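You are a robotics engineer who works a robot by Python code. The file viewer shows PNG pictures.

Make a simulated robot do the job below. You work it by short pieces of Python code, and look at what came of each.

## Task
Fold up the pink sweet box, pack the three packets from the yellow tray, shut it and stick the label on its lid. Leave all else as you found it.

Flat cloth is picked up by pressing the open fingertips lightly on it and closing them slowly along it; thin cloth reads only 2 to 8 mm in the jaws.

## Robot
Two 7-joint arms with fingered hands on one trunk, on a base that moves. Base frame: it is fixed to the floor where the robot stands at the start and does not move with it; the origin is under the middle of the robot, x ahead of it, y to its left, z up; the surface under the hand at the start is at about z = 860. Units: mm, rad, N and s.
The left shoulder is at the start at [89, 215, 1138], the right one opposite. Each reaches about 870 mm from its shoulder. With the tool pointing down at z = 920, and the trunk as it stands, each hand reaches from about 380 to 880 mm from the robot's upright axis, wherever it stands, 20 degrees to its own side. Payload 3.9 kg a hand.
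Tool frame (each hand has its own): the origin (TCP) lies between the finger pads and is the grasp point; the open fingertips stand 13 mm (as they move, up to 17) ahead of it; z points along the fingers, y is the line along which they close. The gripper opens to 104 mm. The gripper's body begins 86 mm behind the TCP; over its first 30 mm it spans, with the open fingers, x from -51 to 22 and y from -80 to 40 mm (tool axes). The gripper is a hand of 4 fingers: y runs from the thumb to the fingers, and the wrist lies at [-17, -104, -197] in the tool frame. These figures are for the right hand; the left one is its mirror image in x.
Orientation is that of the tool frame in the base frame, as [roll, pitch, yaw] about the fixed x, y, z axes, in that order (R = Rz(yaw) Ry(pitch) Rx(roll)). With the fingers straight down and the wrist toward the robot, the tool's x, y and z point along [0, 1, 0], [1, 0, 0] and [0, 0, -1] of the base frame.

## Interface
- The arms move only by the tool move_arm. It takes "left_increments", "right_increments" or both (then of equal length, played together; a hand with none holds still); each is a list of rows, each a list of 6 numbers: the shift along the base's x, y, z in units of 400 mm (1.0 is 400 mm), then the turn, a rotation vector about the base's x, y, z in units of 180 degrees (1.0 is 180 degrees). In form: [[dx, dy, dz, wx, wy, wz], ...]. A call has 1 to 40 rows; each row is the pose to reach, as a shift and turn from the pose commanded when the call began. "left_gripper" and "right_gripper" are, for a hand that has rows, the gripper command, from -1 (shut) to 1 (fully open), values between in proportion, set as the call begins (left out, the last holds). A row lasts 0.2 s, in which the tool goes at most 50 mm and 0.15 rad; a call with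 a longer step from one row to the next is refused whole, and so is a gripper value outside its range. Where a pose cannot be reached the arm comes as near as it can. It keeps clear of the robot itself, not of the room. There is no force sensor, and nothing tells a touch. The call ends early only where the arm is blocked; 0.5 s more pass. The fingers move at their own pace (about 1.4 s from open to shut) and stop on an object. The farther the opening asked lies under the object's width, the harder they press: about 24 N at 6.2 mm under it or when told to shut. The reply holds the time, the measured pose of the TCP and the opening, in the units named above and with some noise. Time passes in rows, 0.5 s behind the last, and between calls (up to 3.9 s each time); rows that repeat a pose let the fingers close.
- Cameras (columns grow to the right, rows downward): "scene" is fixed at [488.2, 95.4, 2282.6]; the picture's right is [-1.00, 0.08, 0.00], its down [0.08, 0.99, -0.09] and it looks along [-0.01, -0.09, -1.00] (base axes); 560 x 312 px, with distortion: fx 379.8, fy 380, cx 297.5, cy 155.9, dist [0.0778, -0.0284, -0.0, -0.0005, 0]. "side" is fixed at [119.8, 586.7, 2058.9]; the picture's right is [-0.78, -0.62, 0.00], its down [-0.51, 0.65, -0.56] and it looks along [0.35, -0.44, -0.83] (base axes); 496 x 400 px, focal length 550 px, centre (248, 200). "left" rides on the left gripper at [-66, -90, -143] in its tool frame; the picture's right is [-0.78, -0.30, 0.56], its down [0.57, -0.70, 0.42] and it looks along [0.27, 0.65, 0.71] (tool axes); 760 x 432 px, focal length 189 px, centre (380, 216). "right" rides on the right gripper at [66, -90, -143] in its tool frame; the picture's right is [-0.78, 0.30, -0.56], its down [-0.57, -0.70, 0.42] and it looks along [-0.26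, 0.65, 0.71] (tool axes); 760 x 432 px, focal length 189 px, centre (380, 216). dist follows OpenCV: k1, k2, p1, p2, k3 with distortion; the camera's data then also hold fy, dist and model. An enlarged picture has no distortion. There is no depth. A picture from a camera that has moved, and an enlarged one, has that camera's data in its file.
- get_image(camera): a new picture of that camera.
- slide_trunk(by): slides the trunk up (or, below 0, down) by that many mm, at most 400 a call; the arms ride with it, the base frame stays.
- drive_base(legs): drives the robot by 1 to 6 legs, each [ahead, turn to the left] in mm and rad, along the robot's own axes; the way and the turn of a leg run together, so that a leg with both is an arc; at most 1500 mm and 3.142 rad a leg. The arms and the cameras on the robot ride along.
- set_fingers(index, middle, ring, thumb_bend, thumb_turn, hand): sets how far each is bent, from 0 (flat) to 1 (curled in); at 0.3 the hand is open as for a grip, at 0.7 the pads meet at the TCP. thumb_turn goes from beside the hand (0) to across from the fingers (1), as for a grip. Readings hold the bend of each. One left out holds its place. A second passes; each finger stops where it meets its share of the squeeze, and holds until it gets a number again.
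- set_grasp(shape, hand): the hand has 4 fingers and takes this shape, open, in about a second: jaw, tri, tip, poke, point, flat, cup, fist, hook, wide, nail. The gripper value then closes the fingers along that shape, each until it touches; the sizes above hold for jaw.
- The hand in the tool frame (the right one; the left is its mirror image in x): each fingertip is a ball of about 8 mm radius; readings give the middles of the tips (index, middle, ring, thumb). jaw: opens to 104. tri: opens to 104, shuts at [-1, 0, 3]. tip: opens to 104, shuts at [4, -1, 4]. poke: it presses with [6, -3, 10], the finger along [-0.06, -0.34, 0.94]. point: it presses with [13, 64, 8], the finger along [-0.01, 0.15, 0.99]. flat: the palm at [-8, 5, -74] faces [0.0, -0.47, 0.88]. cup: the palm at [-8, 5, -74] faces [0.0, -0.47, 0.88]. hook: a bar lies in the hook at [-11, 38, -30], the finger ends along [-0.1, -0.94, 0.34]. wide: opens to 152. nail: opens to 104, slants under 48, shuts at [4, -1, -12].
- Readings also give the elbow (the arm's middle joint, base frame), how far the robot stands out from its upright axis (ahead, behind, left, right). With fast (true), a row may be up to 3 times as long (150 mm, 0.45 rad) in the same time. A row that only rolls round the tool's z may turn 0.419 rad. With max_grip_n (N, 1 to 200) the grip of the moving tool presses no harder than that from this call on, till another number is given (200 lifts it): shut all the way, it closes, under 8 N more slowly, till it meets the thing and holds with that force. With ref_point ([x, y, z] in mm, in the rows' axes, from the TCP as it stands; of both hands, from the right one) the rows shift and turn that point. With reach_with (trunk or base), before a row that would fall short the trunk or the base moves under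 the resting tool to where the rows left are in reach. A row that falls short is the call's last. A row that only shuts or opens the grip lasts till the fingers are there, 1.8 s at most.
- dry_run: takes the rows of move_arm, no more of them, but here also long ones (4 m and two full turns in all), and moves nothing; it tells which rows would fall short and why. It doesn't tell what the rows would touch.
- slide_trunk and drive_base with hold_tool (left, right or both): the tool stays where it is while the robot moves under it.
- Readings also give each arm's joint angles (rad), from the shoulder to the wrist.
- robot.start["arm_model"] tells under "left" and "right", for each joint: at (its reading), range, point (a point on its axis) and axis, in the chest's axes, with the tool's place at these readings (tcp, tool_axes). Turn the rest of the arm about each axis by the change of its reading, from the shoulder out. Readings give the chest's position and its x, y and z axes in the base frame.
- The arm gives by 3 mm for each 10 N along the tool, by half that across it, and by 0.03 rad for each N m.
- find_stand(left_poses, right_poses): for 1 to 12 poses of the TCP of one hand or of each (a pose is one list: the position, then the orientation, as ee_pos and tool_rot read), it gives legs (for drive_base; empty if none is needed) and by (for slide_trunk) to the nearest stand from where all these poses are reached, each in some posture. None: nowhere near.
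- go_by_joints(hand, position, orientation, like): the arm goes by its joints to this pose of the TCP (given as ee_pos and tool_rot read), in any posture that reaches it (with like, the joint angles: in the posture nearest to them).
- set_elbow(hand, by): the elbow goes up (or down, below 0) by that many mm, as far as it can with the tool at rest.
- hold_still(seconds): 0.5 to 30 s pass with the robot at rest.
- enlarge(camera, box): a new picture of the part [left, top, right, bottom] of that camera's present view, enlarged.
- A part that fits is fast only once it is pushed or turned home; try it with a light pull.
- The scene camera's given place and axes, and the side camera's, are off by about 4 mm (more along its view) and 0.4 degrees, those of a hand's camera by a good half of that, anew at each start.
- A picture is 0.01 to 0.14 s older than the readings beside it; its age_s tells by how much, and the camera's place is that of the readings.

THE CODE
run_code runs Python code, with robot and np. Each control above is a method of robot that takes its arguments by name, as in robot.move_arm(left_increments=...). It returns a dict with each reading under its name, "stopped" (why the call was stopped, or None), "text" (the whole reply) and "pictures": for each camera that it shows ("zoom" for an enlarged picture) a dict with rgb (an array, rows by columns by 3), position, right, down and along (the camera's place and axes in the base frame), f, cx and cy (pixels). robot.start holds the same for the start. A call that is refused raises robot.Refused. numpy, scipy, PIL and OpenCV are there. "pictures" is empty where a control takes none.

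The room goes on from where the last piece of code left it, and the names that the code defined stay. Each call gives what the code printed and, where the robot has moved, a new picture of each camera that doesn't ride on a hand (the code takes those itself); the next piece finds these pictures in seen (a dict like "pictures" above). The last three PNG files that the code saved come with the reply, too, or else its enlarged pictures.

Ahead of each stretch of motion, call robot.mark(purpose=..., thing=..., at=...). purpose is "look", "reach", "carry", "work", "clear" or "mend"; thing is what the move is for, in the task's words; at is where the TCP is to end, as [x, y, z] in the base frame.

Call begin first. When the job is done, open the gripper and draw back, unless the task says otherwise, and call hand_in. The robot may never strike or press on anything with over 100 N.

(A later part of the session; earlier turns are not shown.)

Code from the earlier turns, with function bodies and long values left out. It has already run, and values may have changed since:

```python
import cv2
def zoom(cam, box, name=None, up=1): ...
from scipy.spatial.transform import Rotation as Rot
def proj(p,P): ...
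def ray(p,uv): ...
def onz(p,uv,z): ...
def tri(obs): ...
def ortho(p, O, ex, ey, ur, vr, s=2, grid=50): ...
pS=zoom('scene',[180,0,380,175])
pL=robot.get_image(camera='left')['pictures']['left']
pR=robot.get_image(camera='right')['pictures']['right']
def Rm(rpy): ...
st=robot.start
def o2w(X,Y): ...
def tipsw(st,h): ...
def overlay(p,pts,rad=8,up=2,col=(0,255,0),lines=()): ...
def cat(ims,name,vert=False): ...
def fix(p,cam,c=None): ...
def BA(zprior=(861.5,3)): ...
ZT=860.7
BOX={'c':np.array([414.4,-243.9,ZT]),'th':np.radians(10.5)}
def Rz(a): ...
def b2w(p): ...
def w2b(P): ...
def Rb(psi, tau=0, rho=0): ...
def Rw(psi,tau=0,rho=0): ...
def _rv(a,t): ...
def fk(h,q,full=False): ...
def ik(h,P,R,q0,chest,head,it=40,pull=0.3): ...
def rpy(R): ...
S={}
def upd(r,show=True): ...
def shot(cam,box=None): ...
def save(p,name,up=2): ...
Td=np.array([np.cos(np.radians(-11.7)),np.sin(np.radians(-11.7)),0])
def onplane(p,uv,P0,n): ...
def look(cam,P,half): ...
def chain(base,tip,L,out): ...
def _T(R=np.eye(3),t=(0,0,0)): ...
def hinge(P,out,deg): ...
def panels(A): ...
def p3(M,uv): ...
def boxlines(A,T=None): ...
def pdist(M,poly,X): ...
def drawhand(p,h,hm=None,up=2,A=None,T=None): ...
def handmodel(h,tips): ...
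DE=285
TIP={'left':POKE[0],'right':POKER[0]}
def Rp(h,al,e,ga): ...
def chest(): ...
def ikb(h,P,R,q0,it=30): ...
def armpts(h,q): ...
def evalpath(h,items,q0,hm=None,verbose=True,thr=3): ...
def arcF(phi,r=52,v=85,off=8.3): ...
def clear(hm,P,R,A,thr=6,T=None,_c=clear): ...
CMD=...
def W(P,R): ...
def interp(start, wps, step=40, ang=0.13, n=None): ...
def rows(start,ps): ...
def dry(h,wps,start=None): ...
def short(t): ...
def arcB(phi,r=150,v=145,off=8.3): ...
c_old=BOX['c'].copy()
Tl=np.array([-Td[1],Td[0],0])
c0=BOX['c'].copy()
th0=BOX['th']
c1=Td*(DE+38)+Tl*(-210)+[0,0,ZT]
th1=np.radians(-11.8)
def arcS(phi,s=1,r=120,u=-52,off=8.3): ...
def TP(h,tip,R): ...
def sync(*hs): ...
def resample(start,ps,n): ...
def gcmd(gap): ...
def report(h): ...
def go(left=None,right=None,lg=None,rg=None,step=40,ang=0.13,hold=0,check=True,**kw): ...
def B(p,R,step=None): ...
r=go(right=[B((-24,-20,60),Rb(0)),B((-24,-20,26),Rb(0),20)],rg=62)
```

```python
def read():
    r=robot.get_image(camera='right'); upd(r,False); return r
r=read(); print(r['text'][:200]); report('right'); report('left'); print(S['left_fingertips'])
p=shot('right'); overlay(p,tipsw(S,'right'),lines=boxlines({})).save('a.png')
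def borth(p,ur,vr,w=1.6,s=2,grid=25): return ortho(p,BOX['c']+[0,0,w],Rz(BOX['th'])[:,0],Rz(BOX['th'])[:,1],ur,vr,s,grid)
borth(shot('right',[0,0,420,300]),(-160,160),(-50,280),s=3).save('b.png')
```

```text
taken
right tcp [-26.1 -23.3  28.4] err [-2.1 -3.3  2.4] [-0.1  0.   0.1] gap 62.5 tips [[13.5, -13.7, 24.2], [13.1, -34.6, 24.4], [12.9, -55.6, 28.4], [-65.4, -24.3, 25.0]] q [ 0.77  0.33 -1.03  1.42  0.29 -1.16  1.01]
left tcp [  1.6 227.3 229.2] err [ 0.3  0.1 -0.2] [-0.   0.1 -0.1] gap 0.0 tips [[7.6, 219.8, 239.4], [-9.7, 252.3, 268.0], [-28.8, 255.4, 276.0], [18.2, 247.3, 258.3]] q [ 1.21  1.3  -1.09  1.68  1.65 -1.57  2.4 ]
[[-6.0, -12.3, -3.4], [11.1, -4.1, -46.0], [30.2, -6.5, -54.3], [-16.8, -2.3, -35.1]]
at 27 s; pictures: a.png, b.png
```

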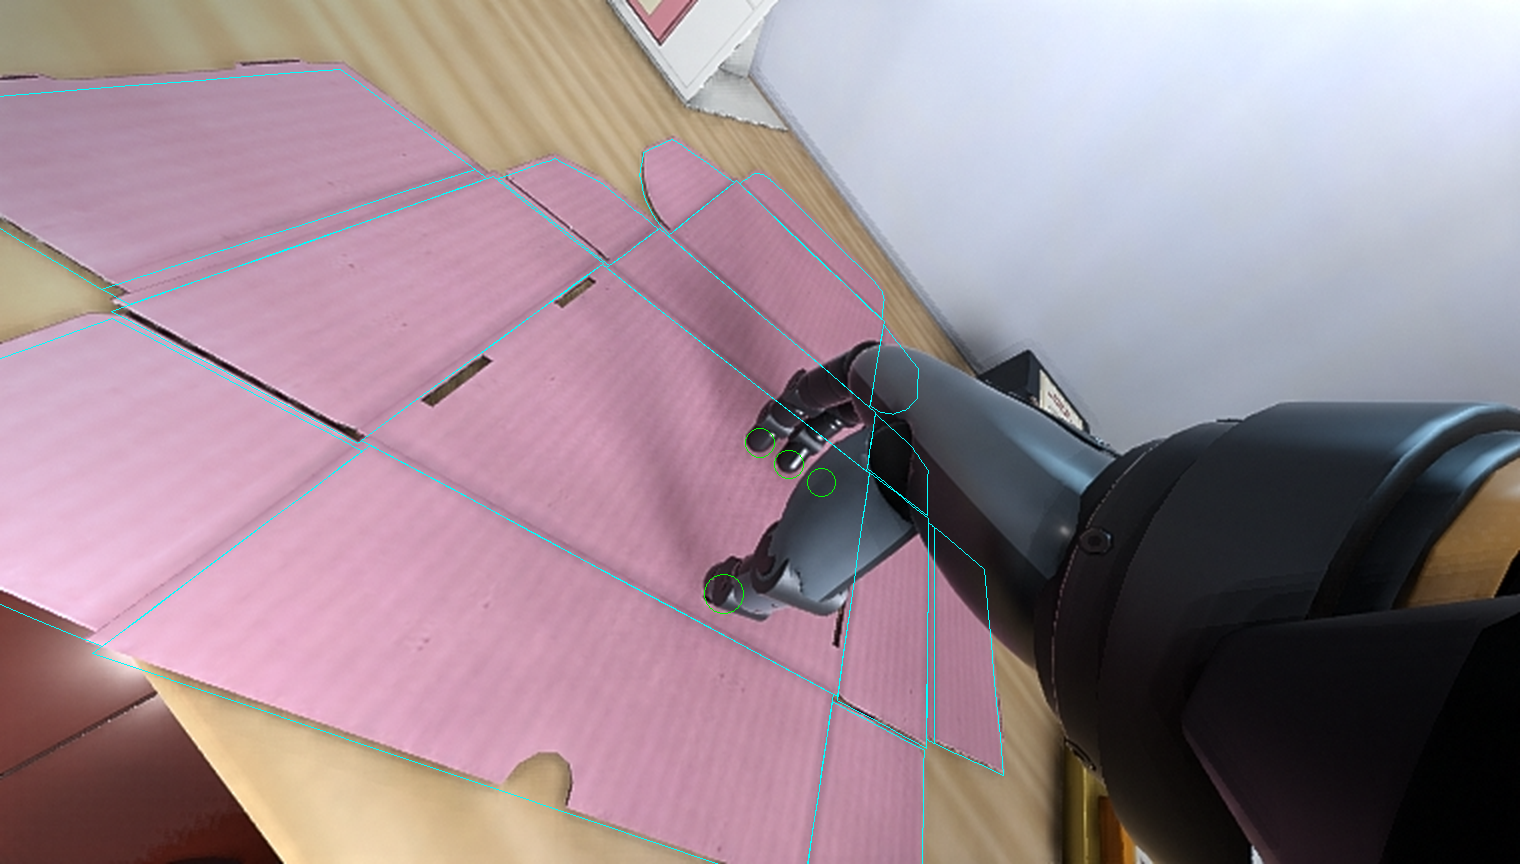

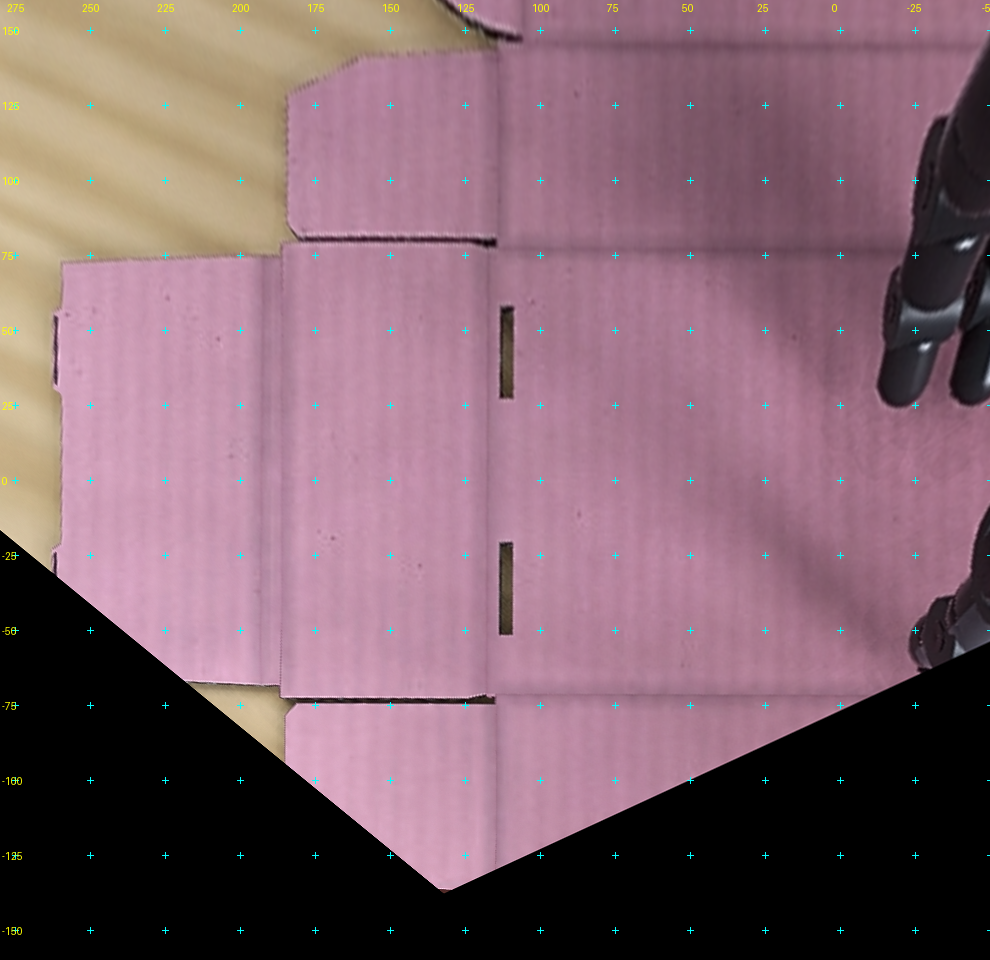

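```python
sync('right'); BOX['c']=b2w((2.5,1.5,0))
POKE=np.array(S['left_fingertips']); POKER=POKE*[-1,1,1]; HM={'left':handmodel('left',POKE),'right':handmodel('right',POKER)}; TIP={'left':POKE[0],'right':POKER[0]}
robot.mark(purpose='reach',thing='pink sweet box',at=b2w((-25,-22,9)).round().tolist())
r=go(right=[B((-25,-22,15),Rb(0)),B((-25,-22,9.5),Rb(0),3)])
print(S['right_fingertips'])
```

```text
t 27.6 rows 3
right tcp [-23.8 -18.1  15.8] err [1.2 3.9 6.3] [-0.1 -0.  -0.1] gap 62.1 tips [[14.4, -8.5, 11.0], [14.8, -28.8, 11.7], [15.2, -50.4, 15.9], [-63.7, -17.8, 12.4]] q [ 0.78  0.29 -1.04  1.35  0.28 -1.11  1.02]
[[9.6, 38.2, 4.8], [-10.7, 38.6, 4.1], [-32.3, 39.0, 0.0], [0.3, -39.9, 3.4]]
at 28 s; pictures: scene, side
```

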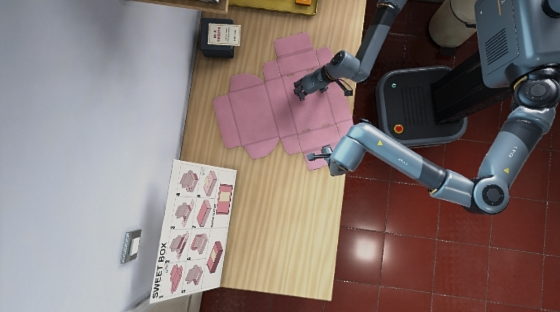

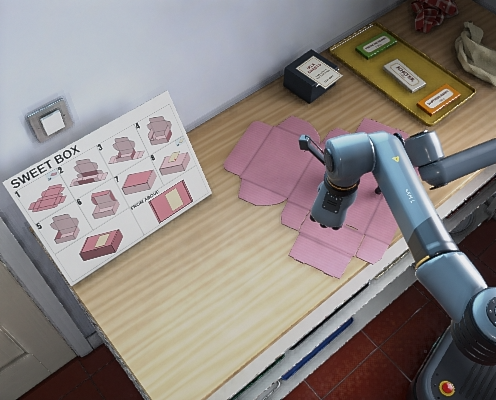

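```python
np.set_printoptions(precision=2)
def camtool(h):
    p=robot.start['pictures'].get(h)
    return p
p0={'left':pL,'right':pR}; CT={}
for h in p0:
    A=np.stack([p0[h][k] for k in('right','down','along')],1); R=Rm(st[h+'_tool_rot'])
    CT[h]=(R.T@(p0[h]['position']-np.array(st[h+'_ee_pos'])),R.T@A)
def now(h):
    p=robot.get_image(camera=h)['pictures'][h]; A=np.stack([p[k] for k in('right','down','along')],1); R=A@CT[h][1].T
    return p['position']-R@CT[h][0],R
for i in range(3): print(w2b(now('right')[0]),w2b(now('left')[0]))
T=tipsw(S,'right')
overlay(look('right',T[1],35),T,rad=7.5).save('a.png'); overlay(look('left',T[1],60),T,rad=7.5).save('b.png')
borth(shot('right',[0,0,420,300]),(-160,160),(-50,280),s=3).save('c.png')
```

```text
[-20.41 -19.89  17.04] [ -1.15 223.95 229.61]
[-20.41 -19.89  17.04] [ -1.15 223.95 229.61]
[-20.41 -19.89  17.04] [ -1.15 223.95 229.61]
at 28 s; pictures: a.png, b.png, c.png
```

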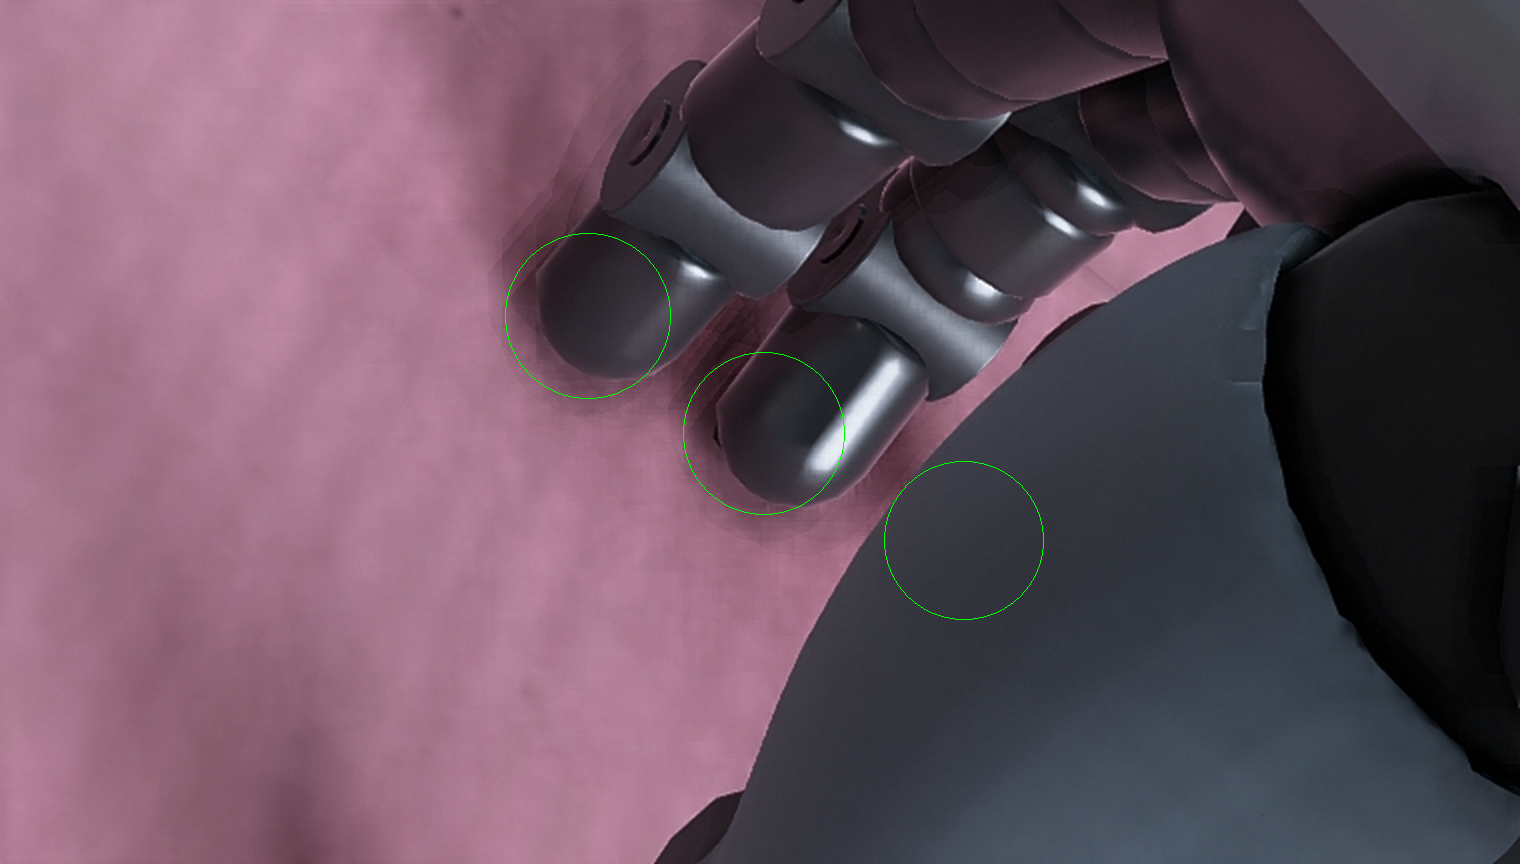

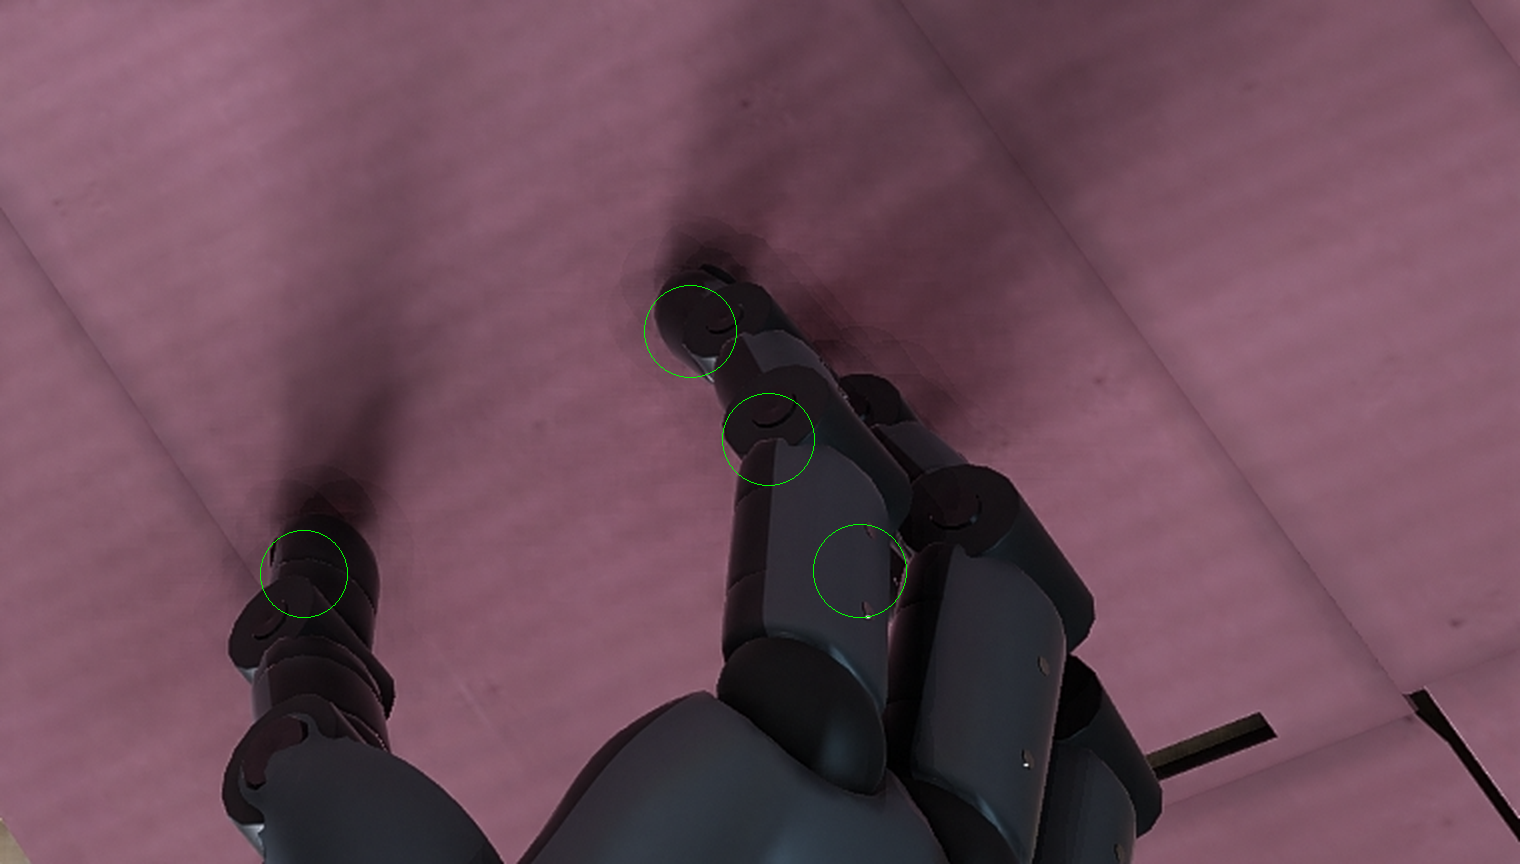

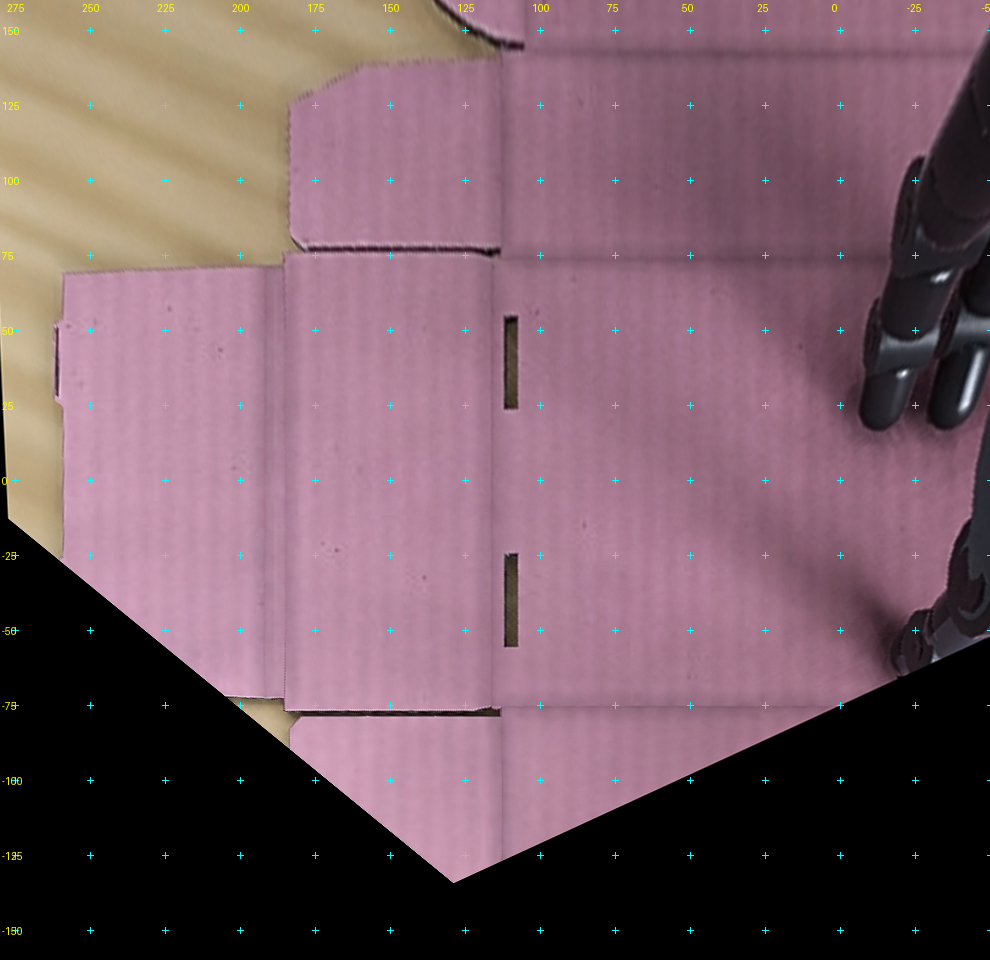

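```python
ZT=862.5; BOX['c'][2]=ZT; BOX['c']=b2w((-0.7,0.4,0)); DE=BOX['c']@Td-171.5; print(DE)
c0=BOX['c'].copy(); th0=BOX['th']; c1=Td*(DE+38)+Tl*(-210)+[0,0,ZT]; th1=np.radians(-11.8)
pb_=w2b(CMD['right'][0])+[0,0,3.0]; print(pb_)
wp=[B(pb_,Rb(0))]
for t in np.linspace(0,1,11)[1:]:
    f=t*t*(3-2*t)*0.6+0.4*t
    BOX['c']=c0+(c1-c0)*f; BOX['th']=th0+(th1-th0)*f; wp.append(B(pb_,Rb(0)))
RW=Rp('left',-90,20,20)
robot.mark(purpose='work',thing='pink sweet box: slide the blank to the table edge',at=wp[-1][0].round().tolist())
r=go(right=wp,left=[TP('left',(213,215,60),RW)])
print(w2b(now('right')[0]),w2b(now('left')[0]))
borth(shot('right',[0,0,420,300]),(-160,160),(-50,280),s=3).save('a.png')
borth(shot('scene',[220,0,400,150]),(-160,370),(-290,290),s=1.8).save('b.png')
```

```text
284.69842361681606
[-24.3 -22.4  10.7]
t 30.3 rows 11
left tcp [212.6 219.7  47.4] err [ 0.5 -1.5  0. ] [ 0.1  0.2 -0.3] gap 0.0 tips [[213.5, 213.5, 60.0], [191.1, 251.3, 75.6], [170.9, 256.9, 75.4], [219.8, 242.9, 77.9]] q [ 1.12  0.6  -1.1   0.72  1.51 -0.98  1.49]
right tcp [-22.5 -18.6  13.1] err [1.8 3.8 2.4] [ 0.2 -0.9  0.2] gap 63.1 tips [[16.4, -8.6, 10.0], [17.3, -28.9, 9.6], [16.7, -50.8, 13.6], [-62.3, -18.5, 9.1]] q [ 0.47  0.33 -1.13  1.82 -0.1  -1.6   1.46]
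[-19.87 -18.65  13.87] [211.77 219.36  49.19]
at 30 s; pictures: scene, side, a.png, b.png
```

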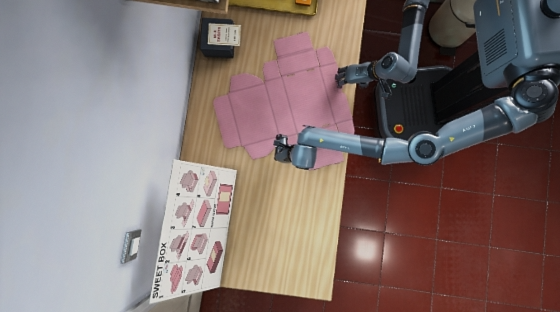

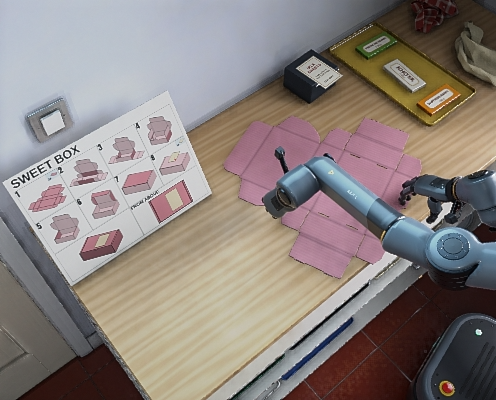

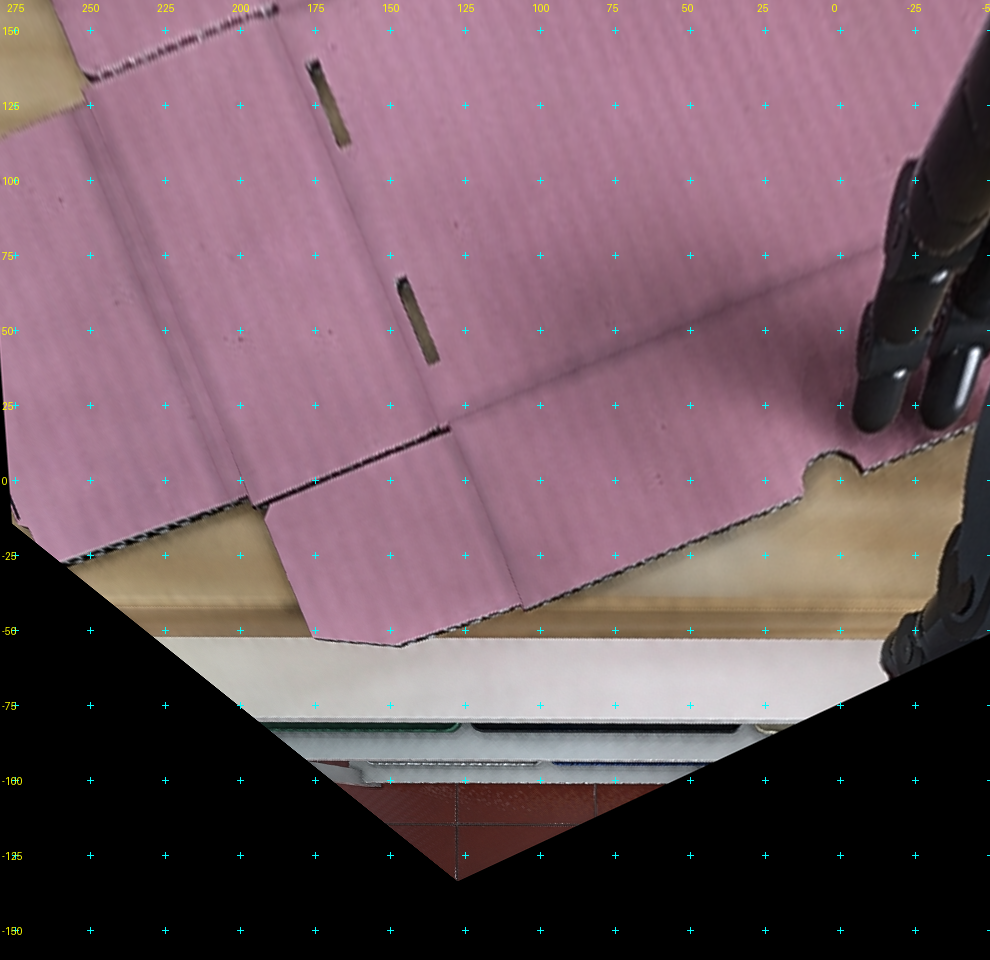

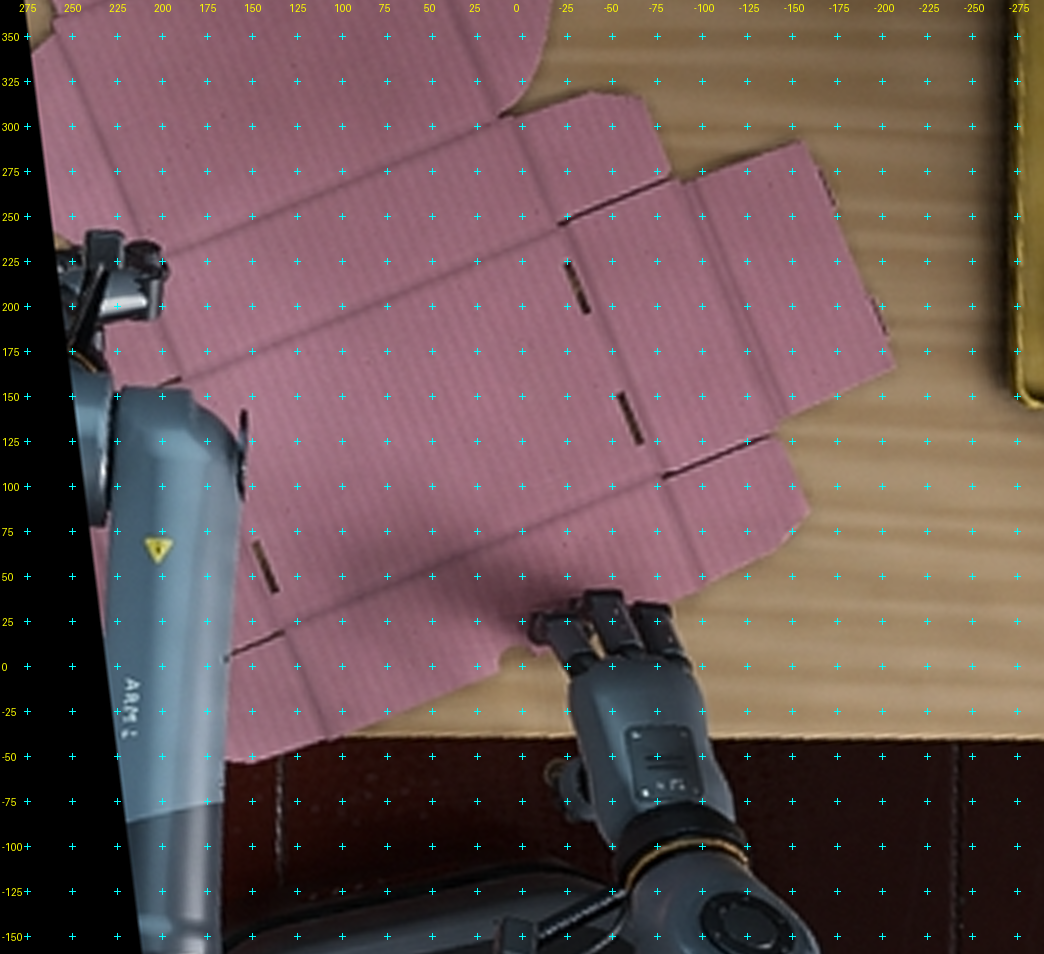

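```python
print(r['pictures'].keys()); print(r['text'][-300:])
for h in('left','right'):
    t,R,J=fk(h,np.array(S[h+'_joint angles'])); ax=np.array(S['chest axes']).T
    Pn,Rn=now(h)
    print(h,'read',np.array(S[h+'_ee_pos']),'fk',S['chest position']+ax@t,'cam',Pn,'cmd',CMD[h][0],'rot diff',np.degrees(Rot.from_matrix(Rn@Rm(S[h+'_tool_rot']).T).as_rotvec()))
g=robot.get_image(camera='right'); print({k:v for k,v in g.items() if k!='pictures'}); print({k:v for k,v in g['pictures']['right'].items() if k!='rgb'})
```

```text
dict_keys([])
turn about the tool's z of: [0.698, -4.538]
trunk travel left (down, up): [-723.0, 217.0]
robot x, y, heading: [-236.2, -309.4, 0.01]
stands out: [798.0, 240.0, 375.0, 343.0]
chest position: [-235.5, -310.7, 1270.6]
chest axes: [[1.0, 0.0089, -0.0002], [-0.0089, 1.0, 0.0003], [0.0002, -0.0003, 1.0]]
left read [526.4 -99.5 909.9] fk [525.36 -99.45 911.11] cam [525.56 -99.66 911.69] cmd [526.2  -97.95 909.85] rot diff [-0.17 -0.01 -0.16]
right read [ 247.6 -284.7  875.6] fk [ 247.31 -283.97  876.3 ] cam [ 250.14 -285.27  876.37] cmd [ 245.04 -288.03  873.2 ] rot diff [ 0.11 -0.3  -0.02]
{'stopped': None, 'text': 'taken', 'taken': ''}
{'position': array([ 170.1, -201.6, 1016.9]), 'right': array([ 0.13, -0.82,  0.56]), 'down': array([-0.79, -0.42, -0.44]), 'along': array([ 0.59, -0.39, -0.7 ]), 'f': 189.1, 'cx': 380.0, 'cy': 216.0, 'age_s': 0.02}
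at 30 s; pictures: none, as the robot has not moved
```

```python
CMD['right']=(CMD['right'][0]+[1.46,3.63,-2.4],CMD['right'][1])
BOX['c']=c0.copy(); BOX['th']=th0
def est(h):
    t,R,J=fk(h,np.array(S[h+'_joint angles'])); ax=np.array(S['chest axes']).T
    return (np.array(S[h+'_ee_pos'])*2+S['chest position']+ax@t+now(h)[0])/4
def report(h):
    P,R=CMD[h]; E=est(h); e=(E-P)@Rz(BOX['th']); a=np.degrees(Rot.from_matrix(Rm(S[h+'_tool_rot'])@R.T).as_rotvec())@Rz(BOX['th'])
    tips=w2b(tipsw(S,h)+E-S[h+'_ee_pos']).round(1)
    print(h,'tcp',w2b(E).round(1),'err',e.round(1),a.round(1),'gap',S[h+'_finger_gap'],'tips',(tips[:1] if S[h+'_shape']=='poke' else tips).tolist(),'q',np.round(S[h+'_joint angles'],2))
robot.mark(purpose='mend',thing='pink sweet box: press on the blank with the pads',at=b2w((-3,-20,9)).round().tolist())
p_=w2b(CMD['right'][0]); R_=Rz(-th0)@CMD['right'][1]
pb_=np.array([-3,-20,9.0]); Rh=Rb(0,1)
wp=[B(p_+[3,0,25],R_,25),B((-40,-20,45),Rb(-3),30),B((-3,-20,28),Rh,25),B((-3,-20,15),Rh,13),B(pb_,Rh,3)]
r=go(right=wp,rg=104)
def dragpose(f):
    c,t=BOX['c'].copy(),BOX['th']; BOX['c']=c0+(c1-c0)*f; BOX['th']=th0+(th1-th0)*f; w=B(pb_,Rh); BOX['c'],BOX['th']=c,t; return w
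robot.mark(purpose='work',thing='pink sweet box: slide the blank to the table edge',at=dragpose(1)[0].round().tolist())
r=go(right=[dragpose(f) for f in(.04,.1,.17,.25)])
BOX['c']=c0+(c1-c0)*.25; BOX['th']=th0+(th1-th0)*.25
borth(shot('right',[0,0,420,300]),(-160,160),(-50,280),s=3).save('a.png')
```

```text
t 33.2 rows 12
right tcp [ -3.4 -21.1  11.9] err [-0.4 -1.1  2.9] [ 0.1 -0.2  0.1] gap 102.5 tips [[53.8, -8.0, 10.4], [57.0, -31.8, 10.0], [57.2, -56.3, 11.9], [-63.7, -20.9, 9.3]] q [ 0.8   0.26 -1.02  1.26  0.26 -1.07  1.  ]
t 34.5 rows 4
right tcp [-42.  -20.7  12. ] err [-0.7 -0.4  3. ] [ 0.  -0.1  0.4] gap 102.5 tips [[16.2, -13.0, 10.4], [17.1, -37.0, 10.0], [15.1, -61.4, 11.9], [-102.0, -15.1, 9.5]] q [ 0.71  0.3  -1.04  1.44  0.17 -1.2   1.13]
at 35 s; pictures: scene, side, a.png
```

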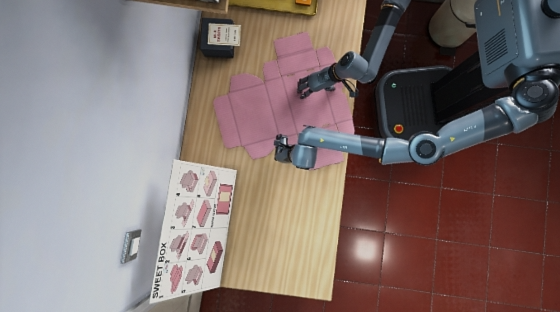

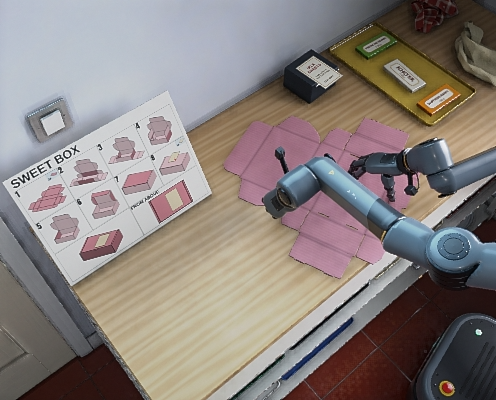

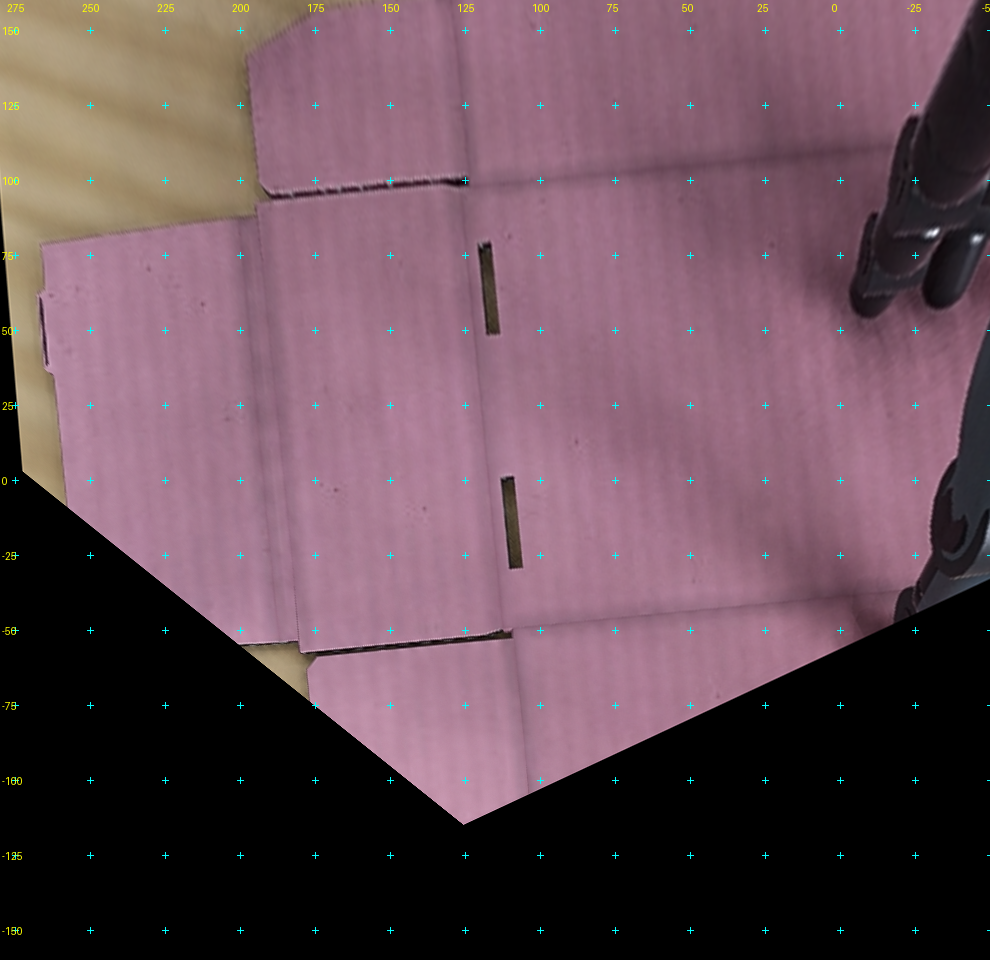

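```python
BOX['c']=c0.copy(); BOX['th']=th0
T=tipsw(S,'right')
overlay(look('right',T[3],22),[],rad=7.5).save('a.png'); overlay(look('left',T[0],45),[],rad=7.5).save('b.png'); overlay(look('side',T[0],50),[],rad=7.5).save('c.png')
print(w2b(now('left')[0]+now('left')[1]@CT['left'][0]))
```

```text
[151.06 156.7  225.9 ]
at 35 s; pictures: a.png, b.png, c.png
```

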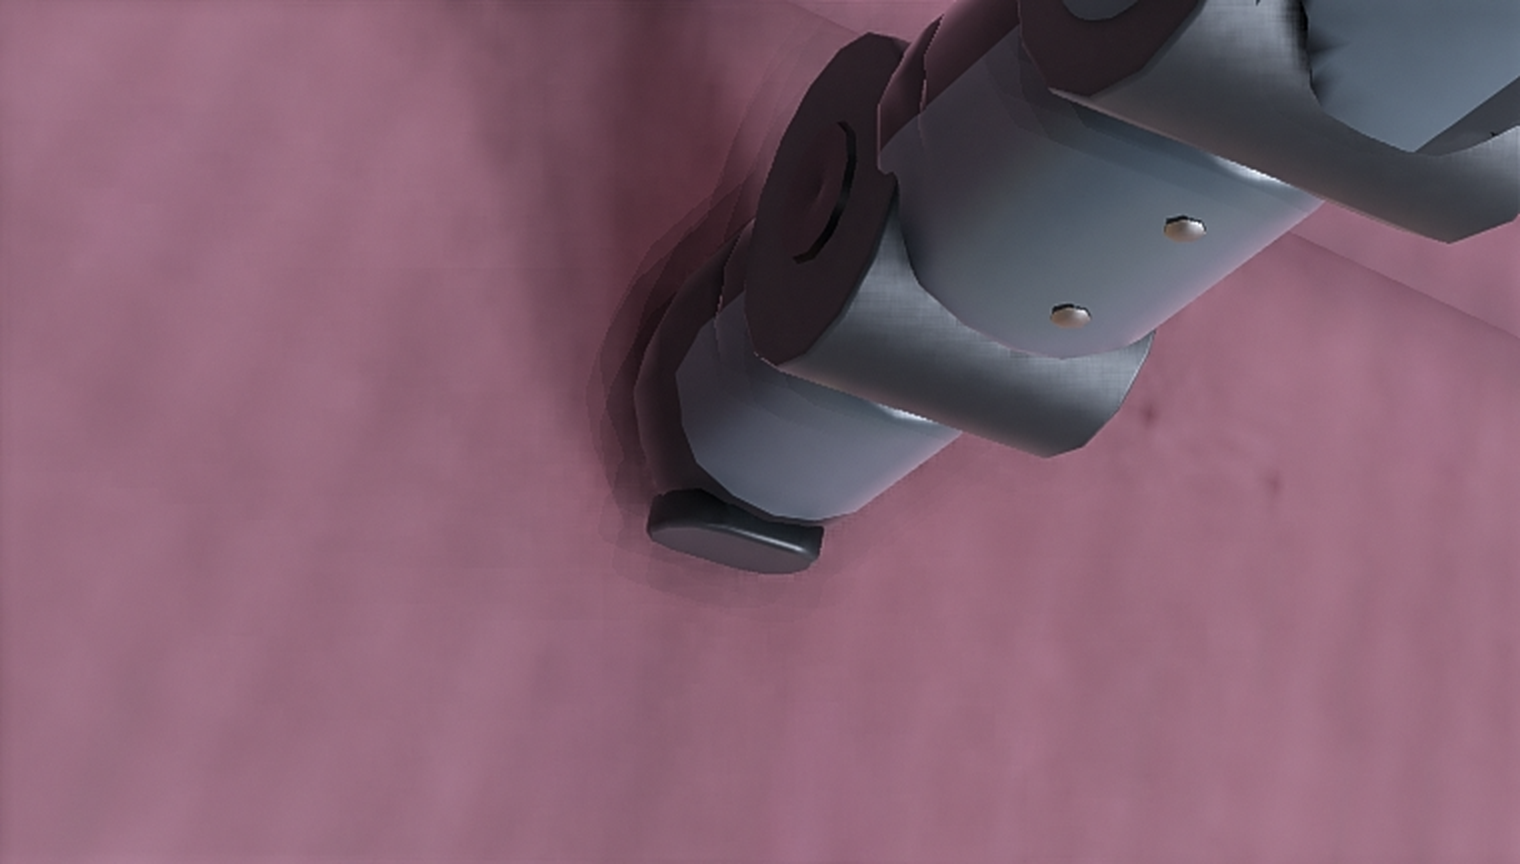

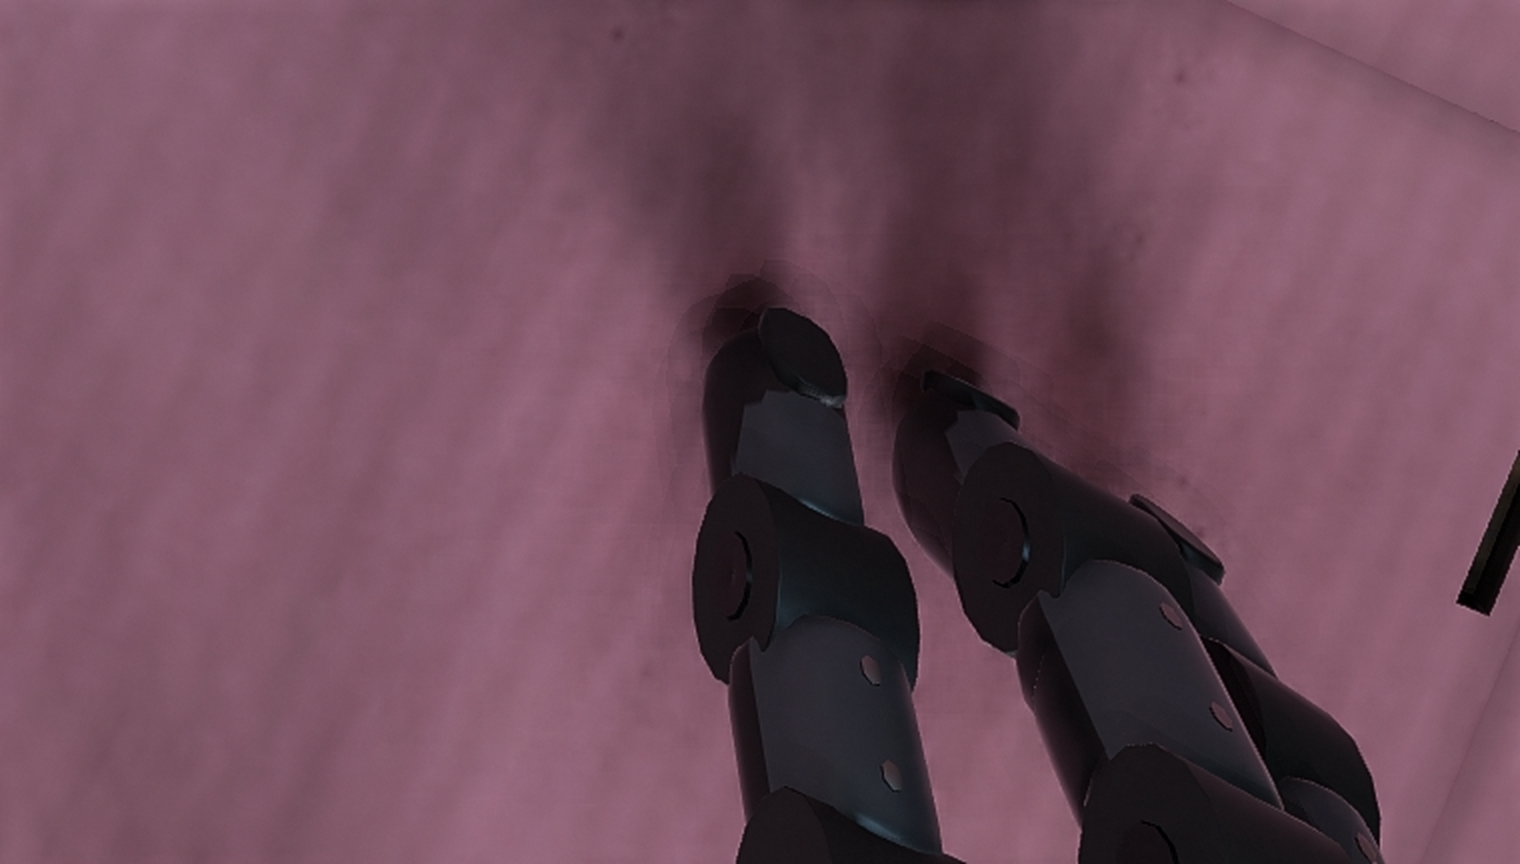

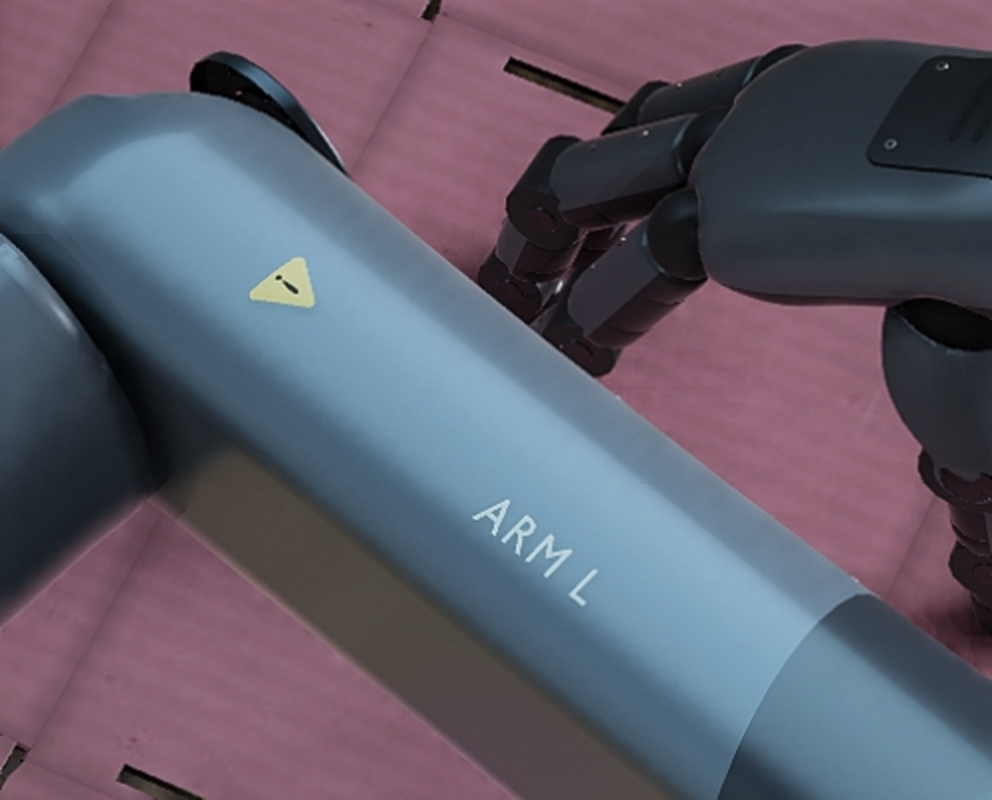

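```python
robot.mark(purpose='mend',thing='pink sweet box: press on the blank with the pads',at=(CMD['right'][0]-[0,0,5]).round().tolist())
r=go(right=[(CMD['right'][0]-[0,0,5],CMD['right'][1],2.5)]); print(S['right_fingertips'],S['right_ee_pos'])
```

```text
t 35.6 rows 2
right tcp [-42.  -20.3  12. ] err [-0.7  0.   8. ] [-0.  -0.9  0.1] gap 94.9 tips [[16.3, -12.8, 11.2], [17.1, -36.8, 10.8], [15.0, -61.2, 12.8], [-102.8, -14.4, 9.3]] q [ 0.71  0.3  -1.04  1.43  0.15 -1.19  1.14]
[[13.0, 57.2, 2.7], [-10.8, 60.3, 3.2], [-35.3, 60.6, 1.2], [0.1, -61.2, 0.7]] [376.9, -269.8, 874.1]
at 36 s; pictures: scene, side
```

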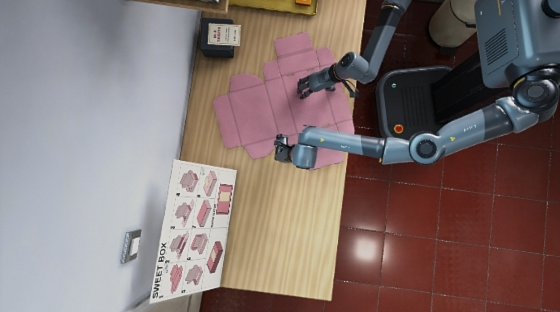

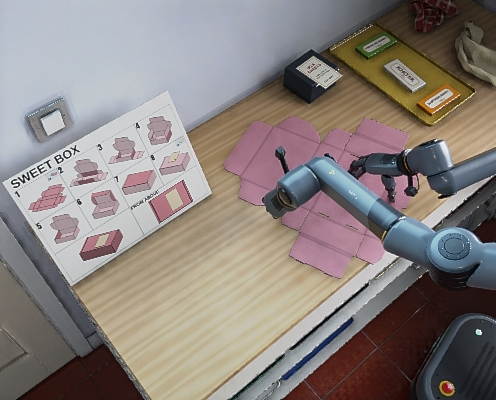

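```python
q=robot.enlarge(camera='scene',box=[180,0,380,175])['pictures']['zoom']
a=cv2.cvtColor(pS['rgb'],cv2.COLOR_RGB2LAB)[...,1].astype(np.float32); b=cv2.cvtColor(q['rgb'],cv2.COLOR_RGB2LAB)[...,1].astype(np.float32)
for nm,(x0,y0,x1,y1) in {'tuck':(150,155,210,200),'wing':(180,120,260,160),'side':(255,55,300,110)}.items():
    w=np.eye(2,3,dtype=np.float32); cc,w=cv2.findTransformECC(a[y0:y1,x0:x1],b[y0:y1,x0:x1],w,cv2.MOTION_TRANSLATION); print(nm,cc,w[:,2]*1420/q['f'])
overlay(shot('left'),[],lines=boxlines({})).save('a.png')
```

```text
tuck 0.6340817825901924 [-3.22 -2.07]
wing 0.845751759010444 [ 0.27 -1.62]
side 0.8013581741728971 [-0.56 -0.4 ]
at 36 s; pictures: a.png
```

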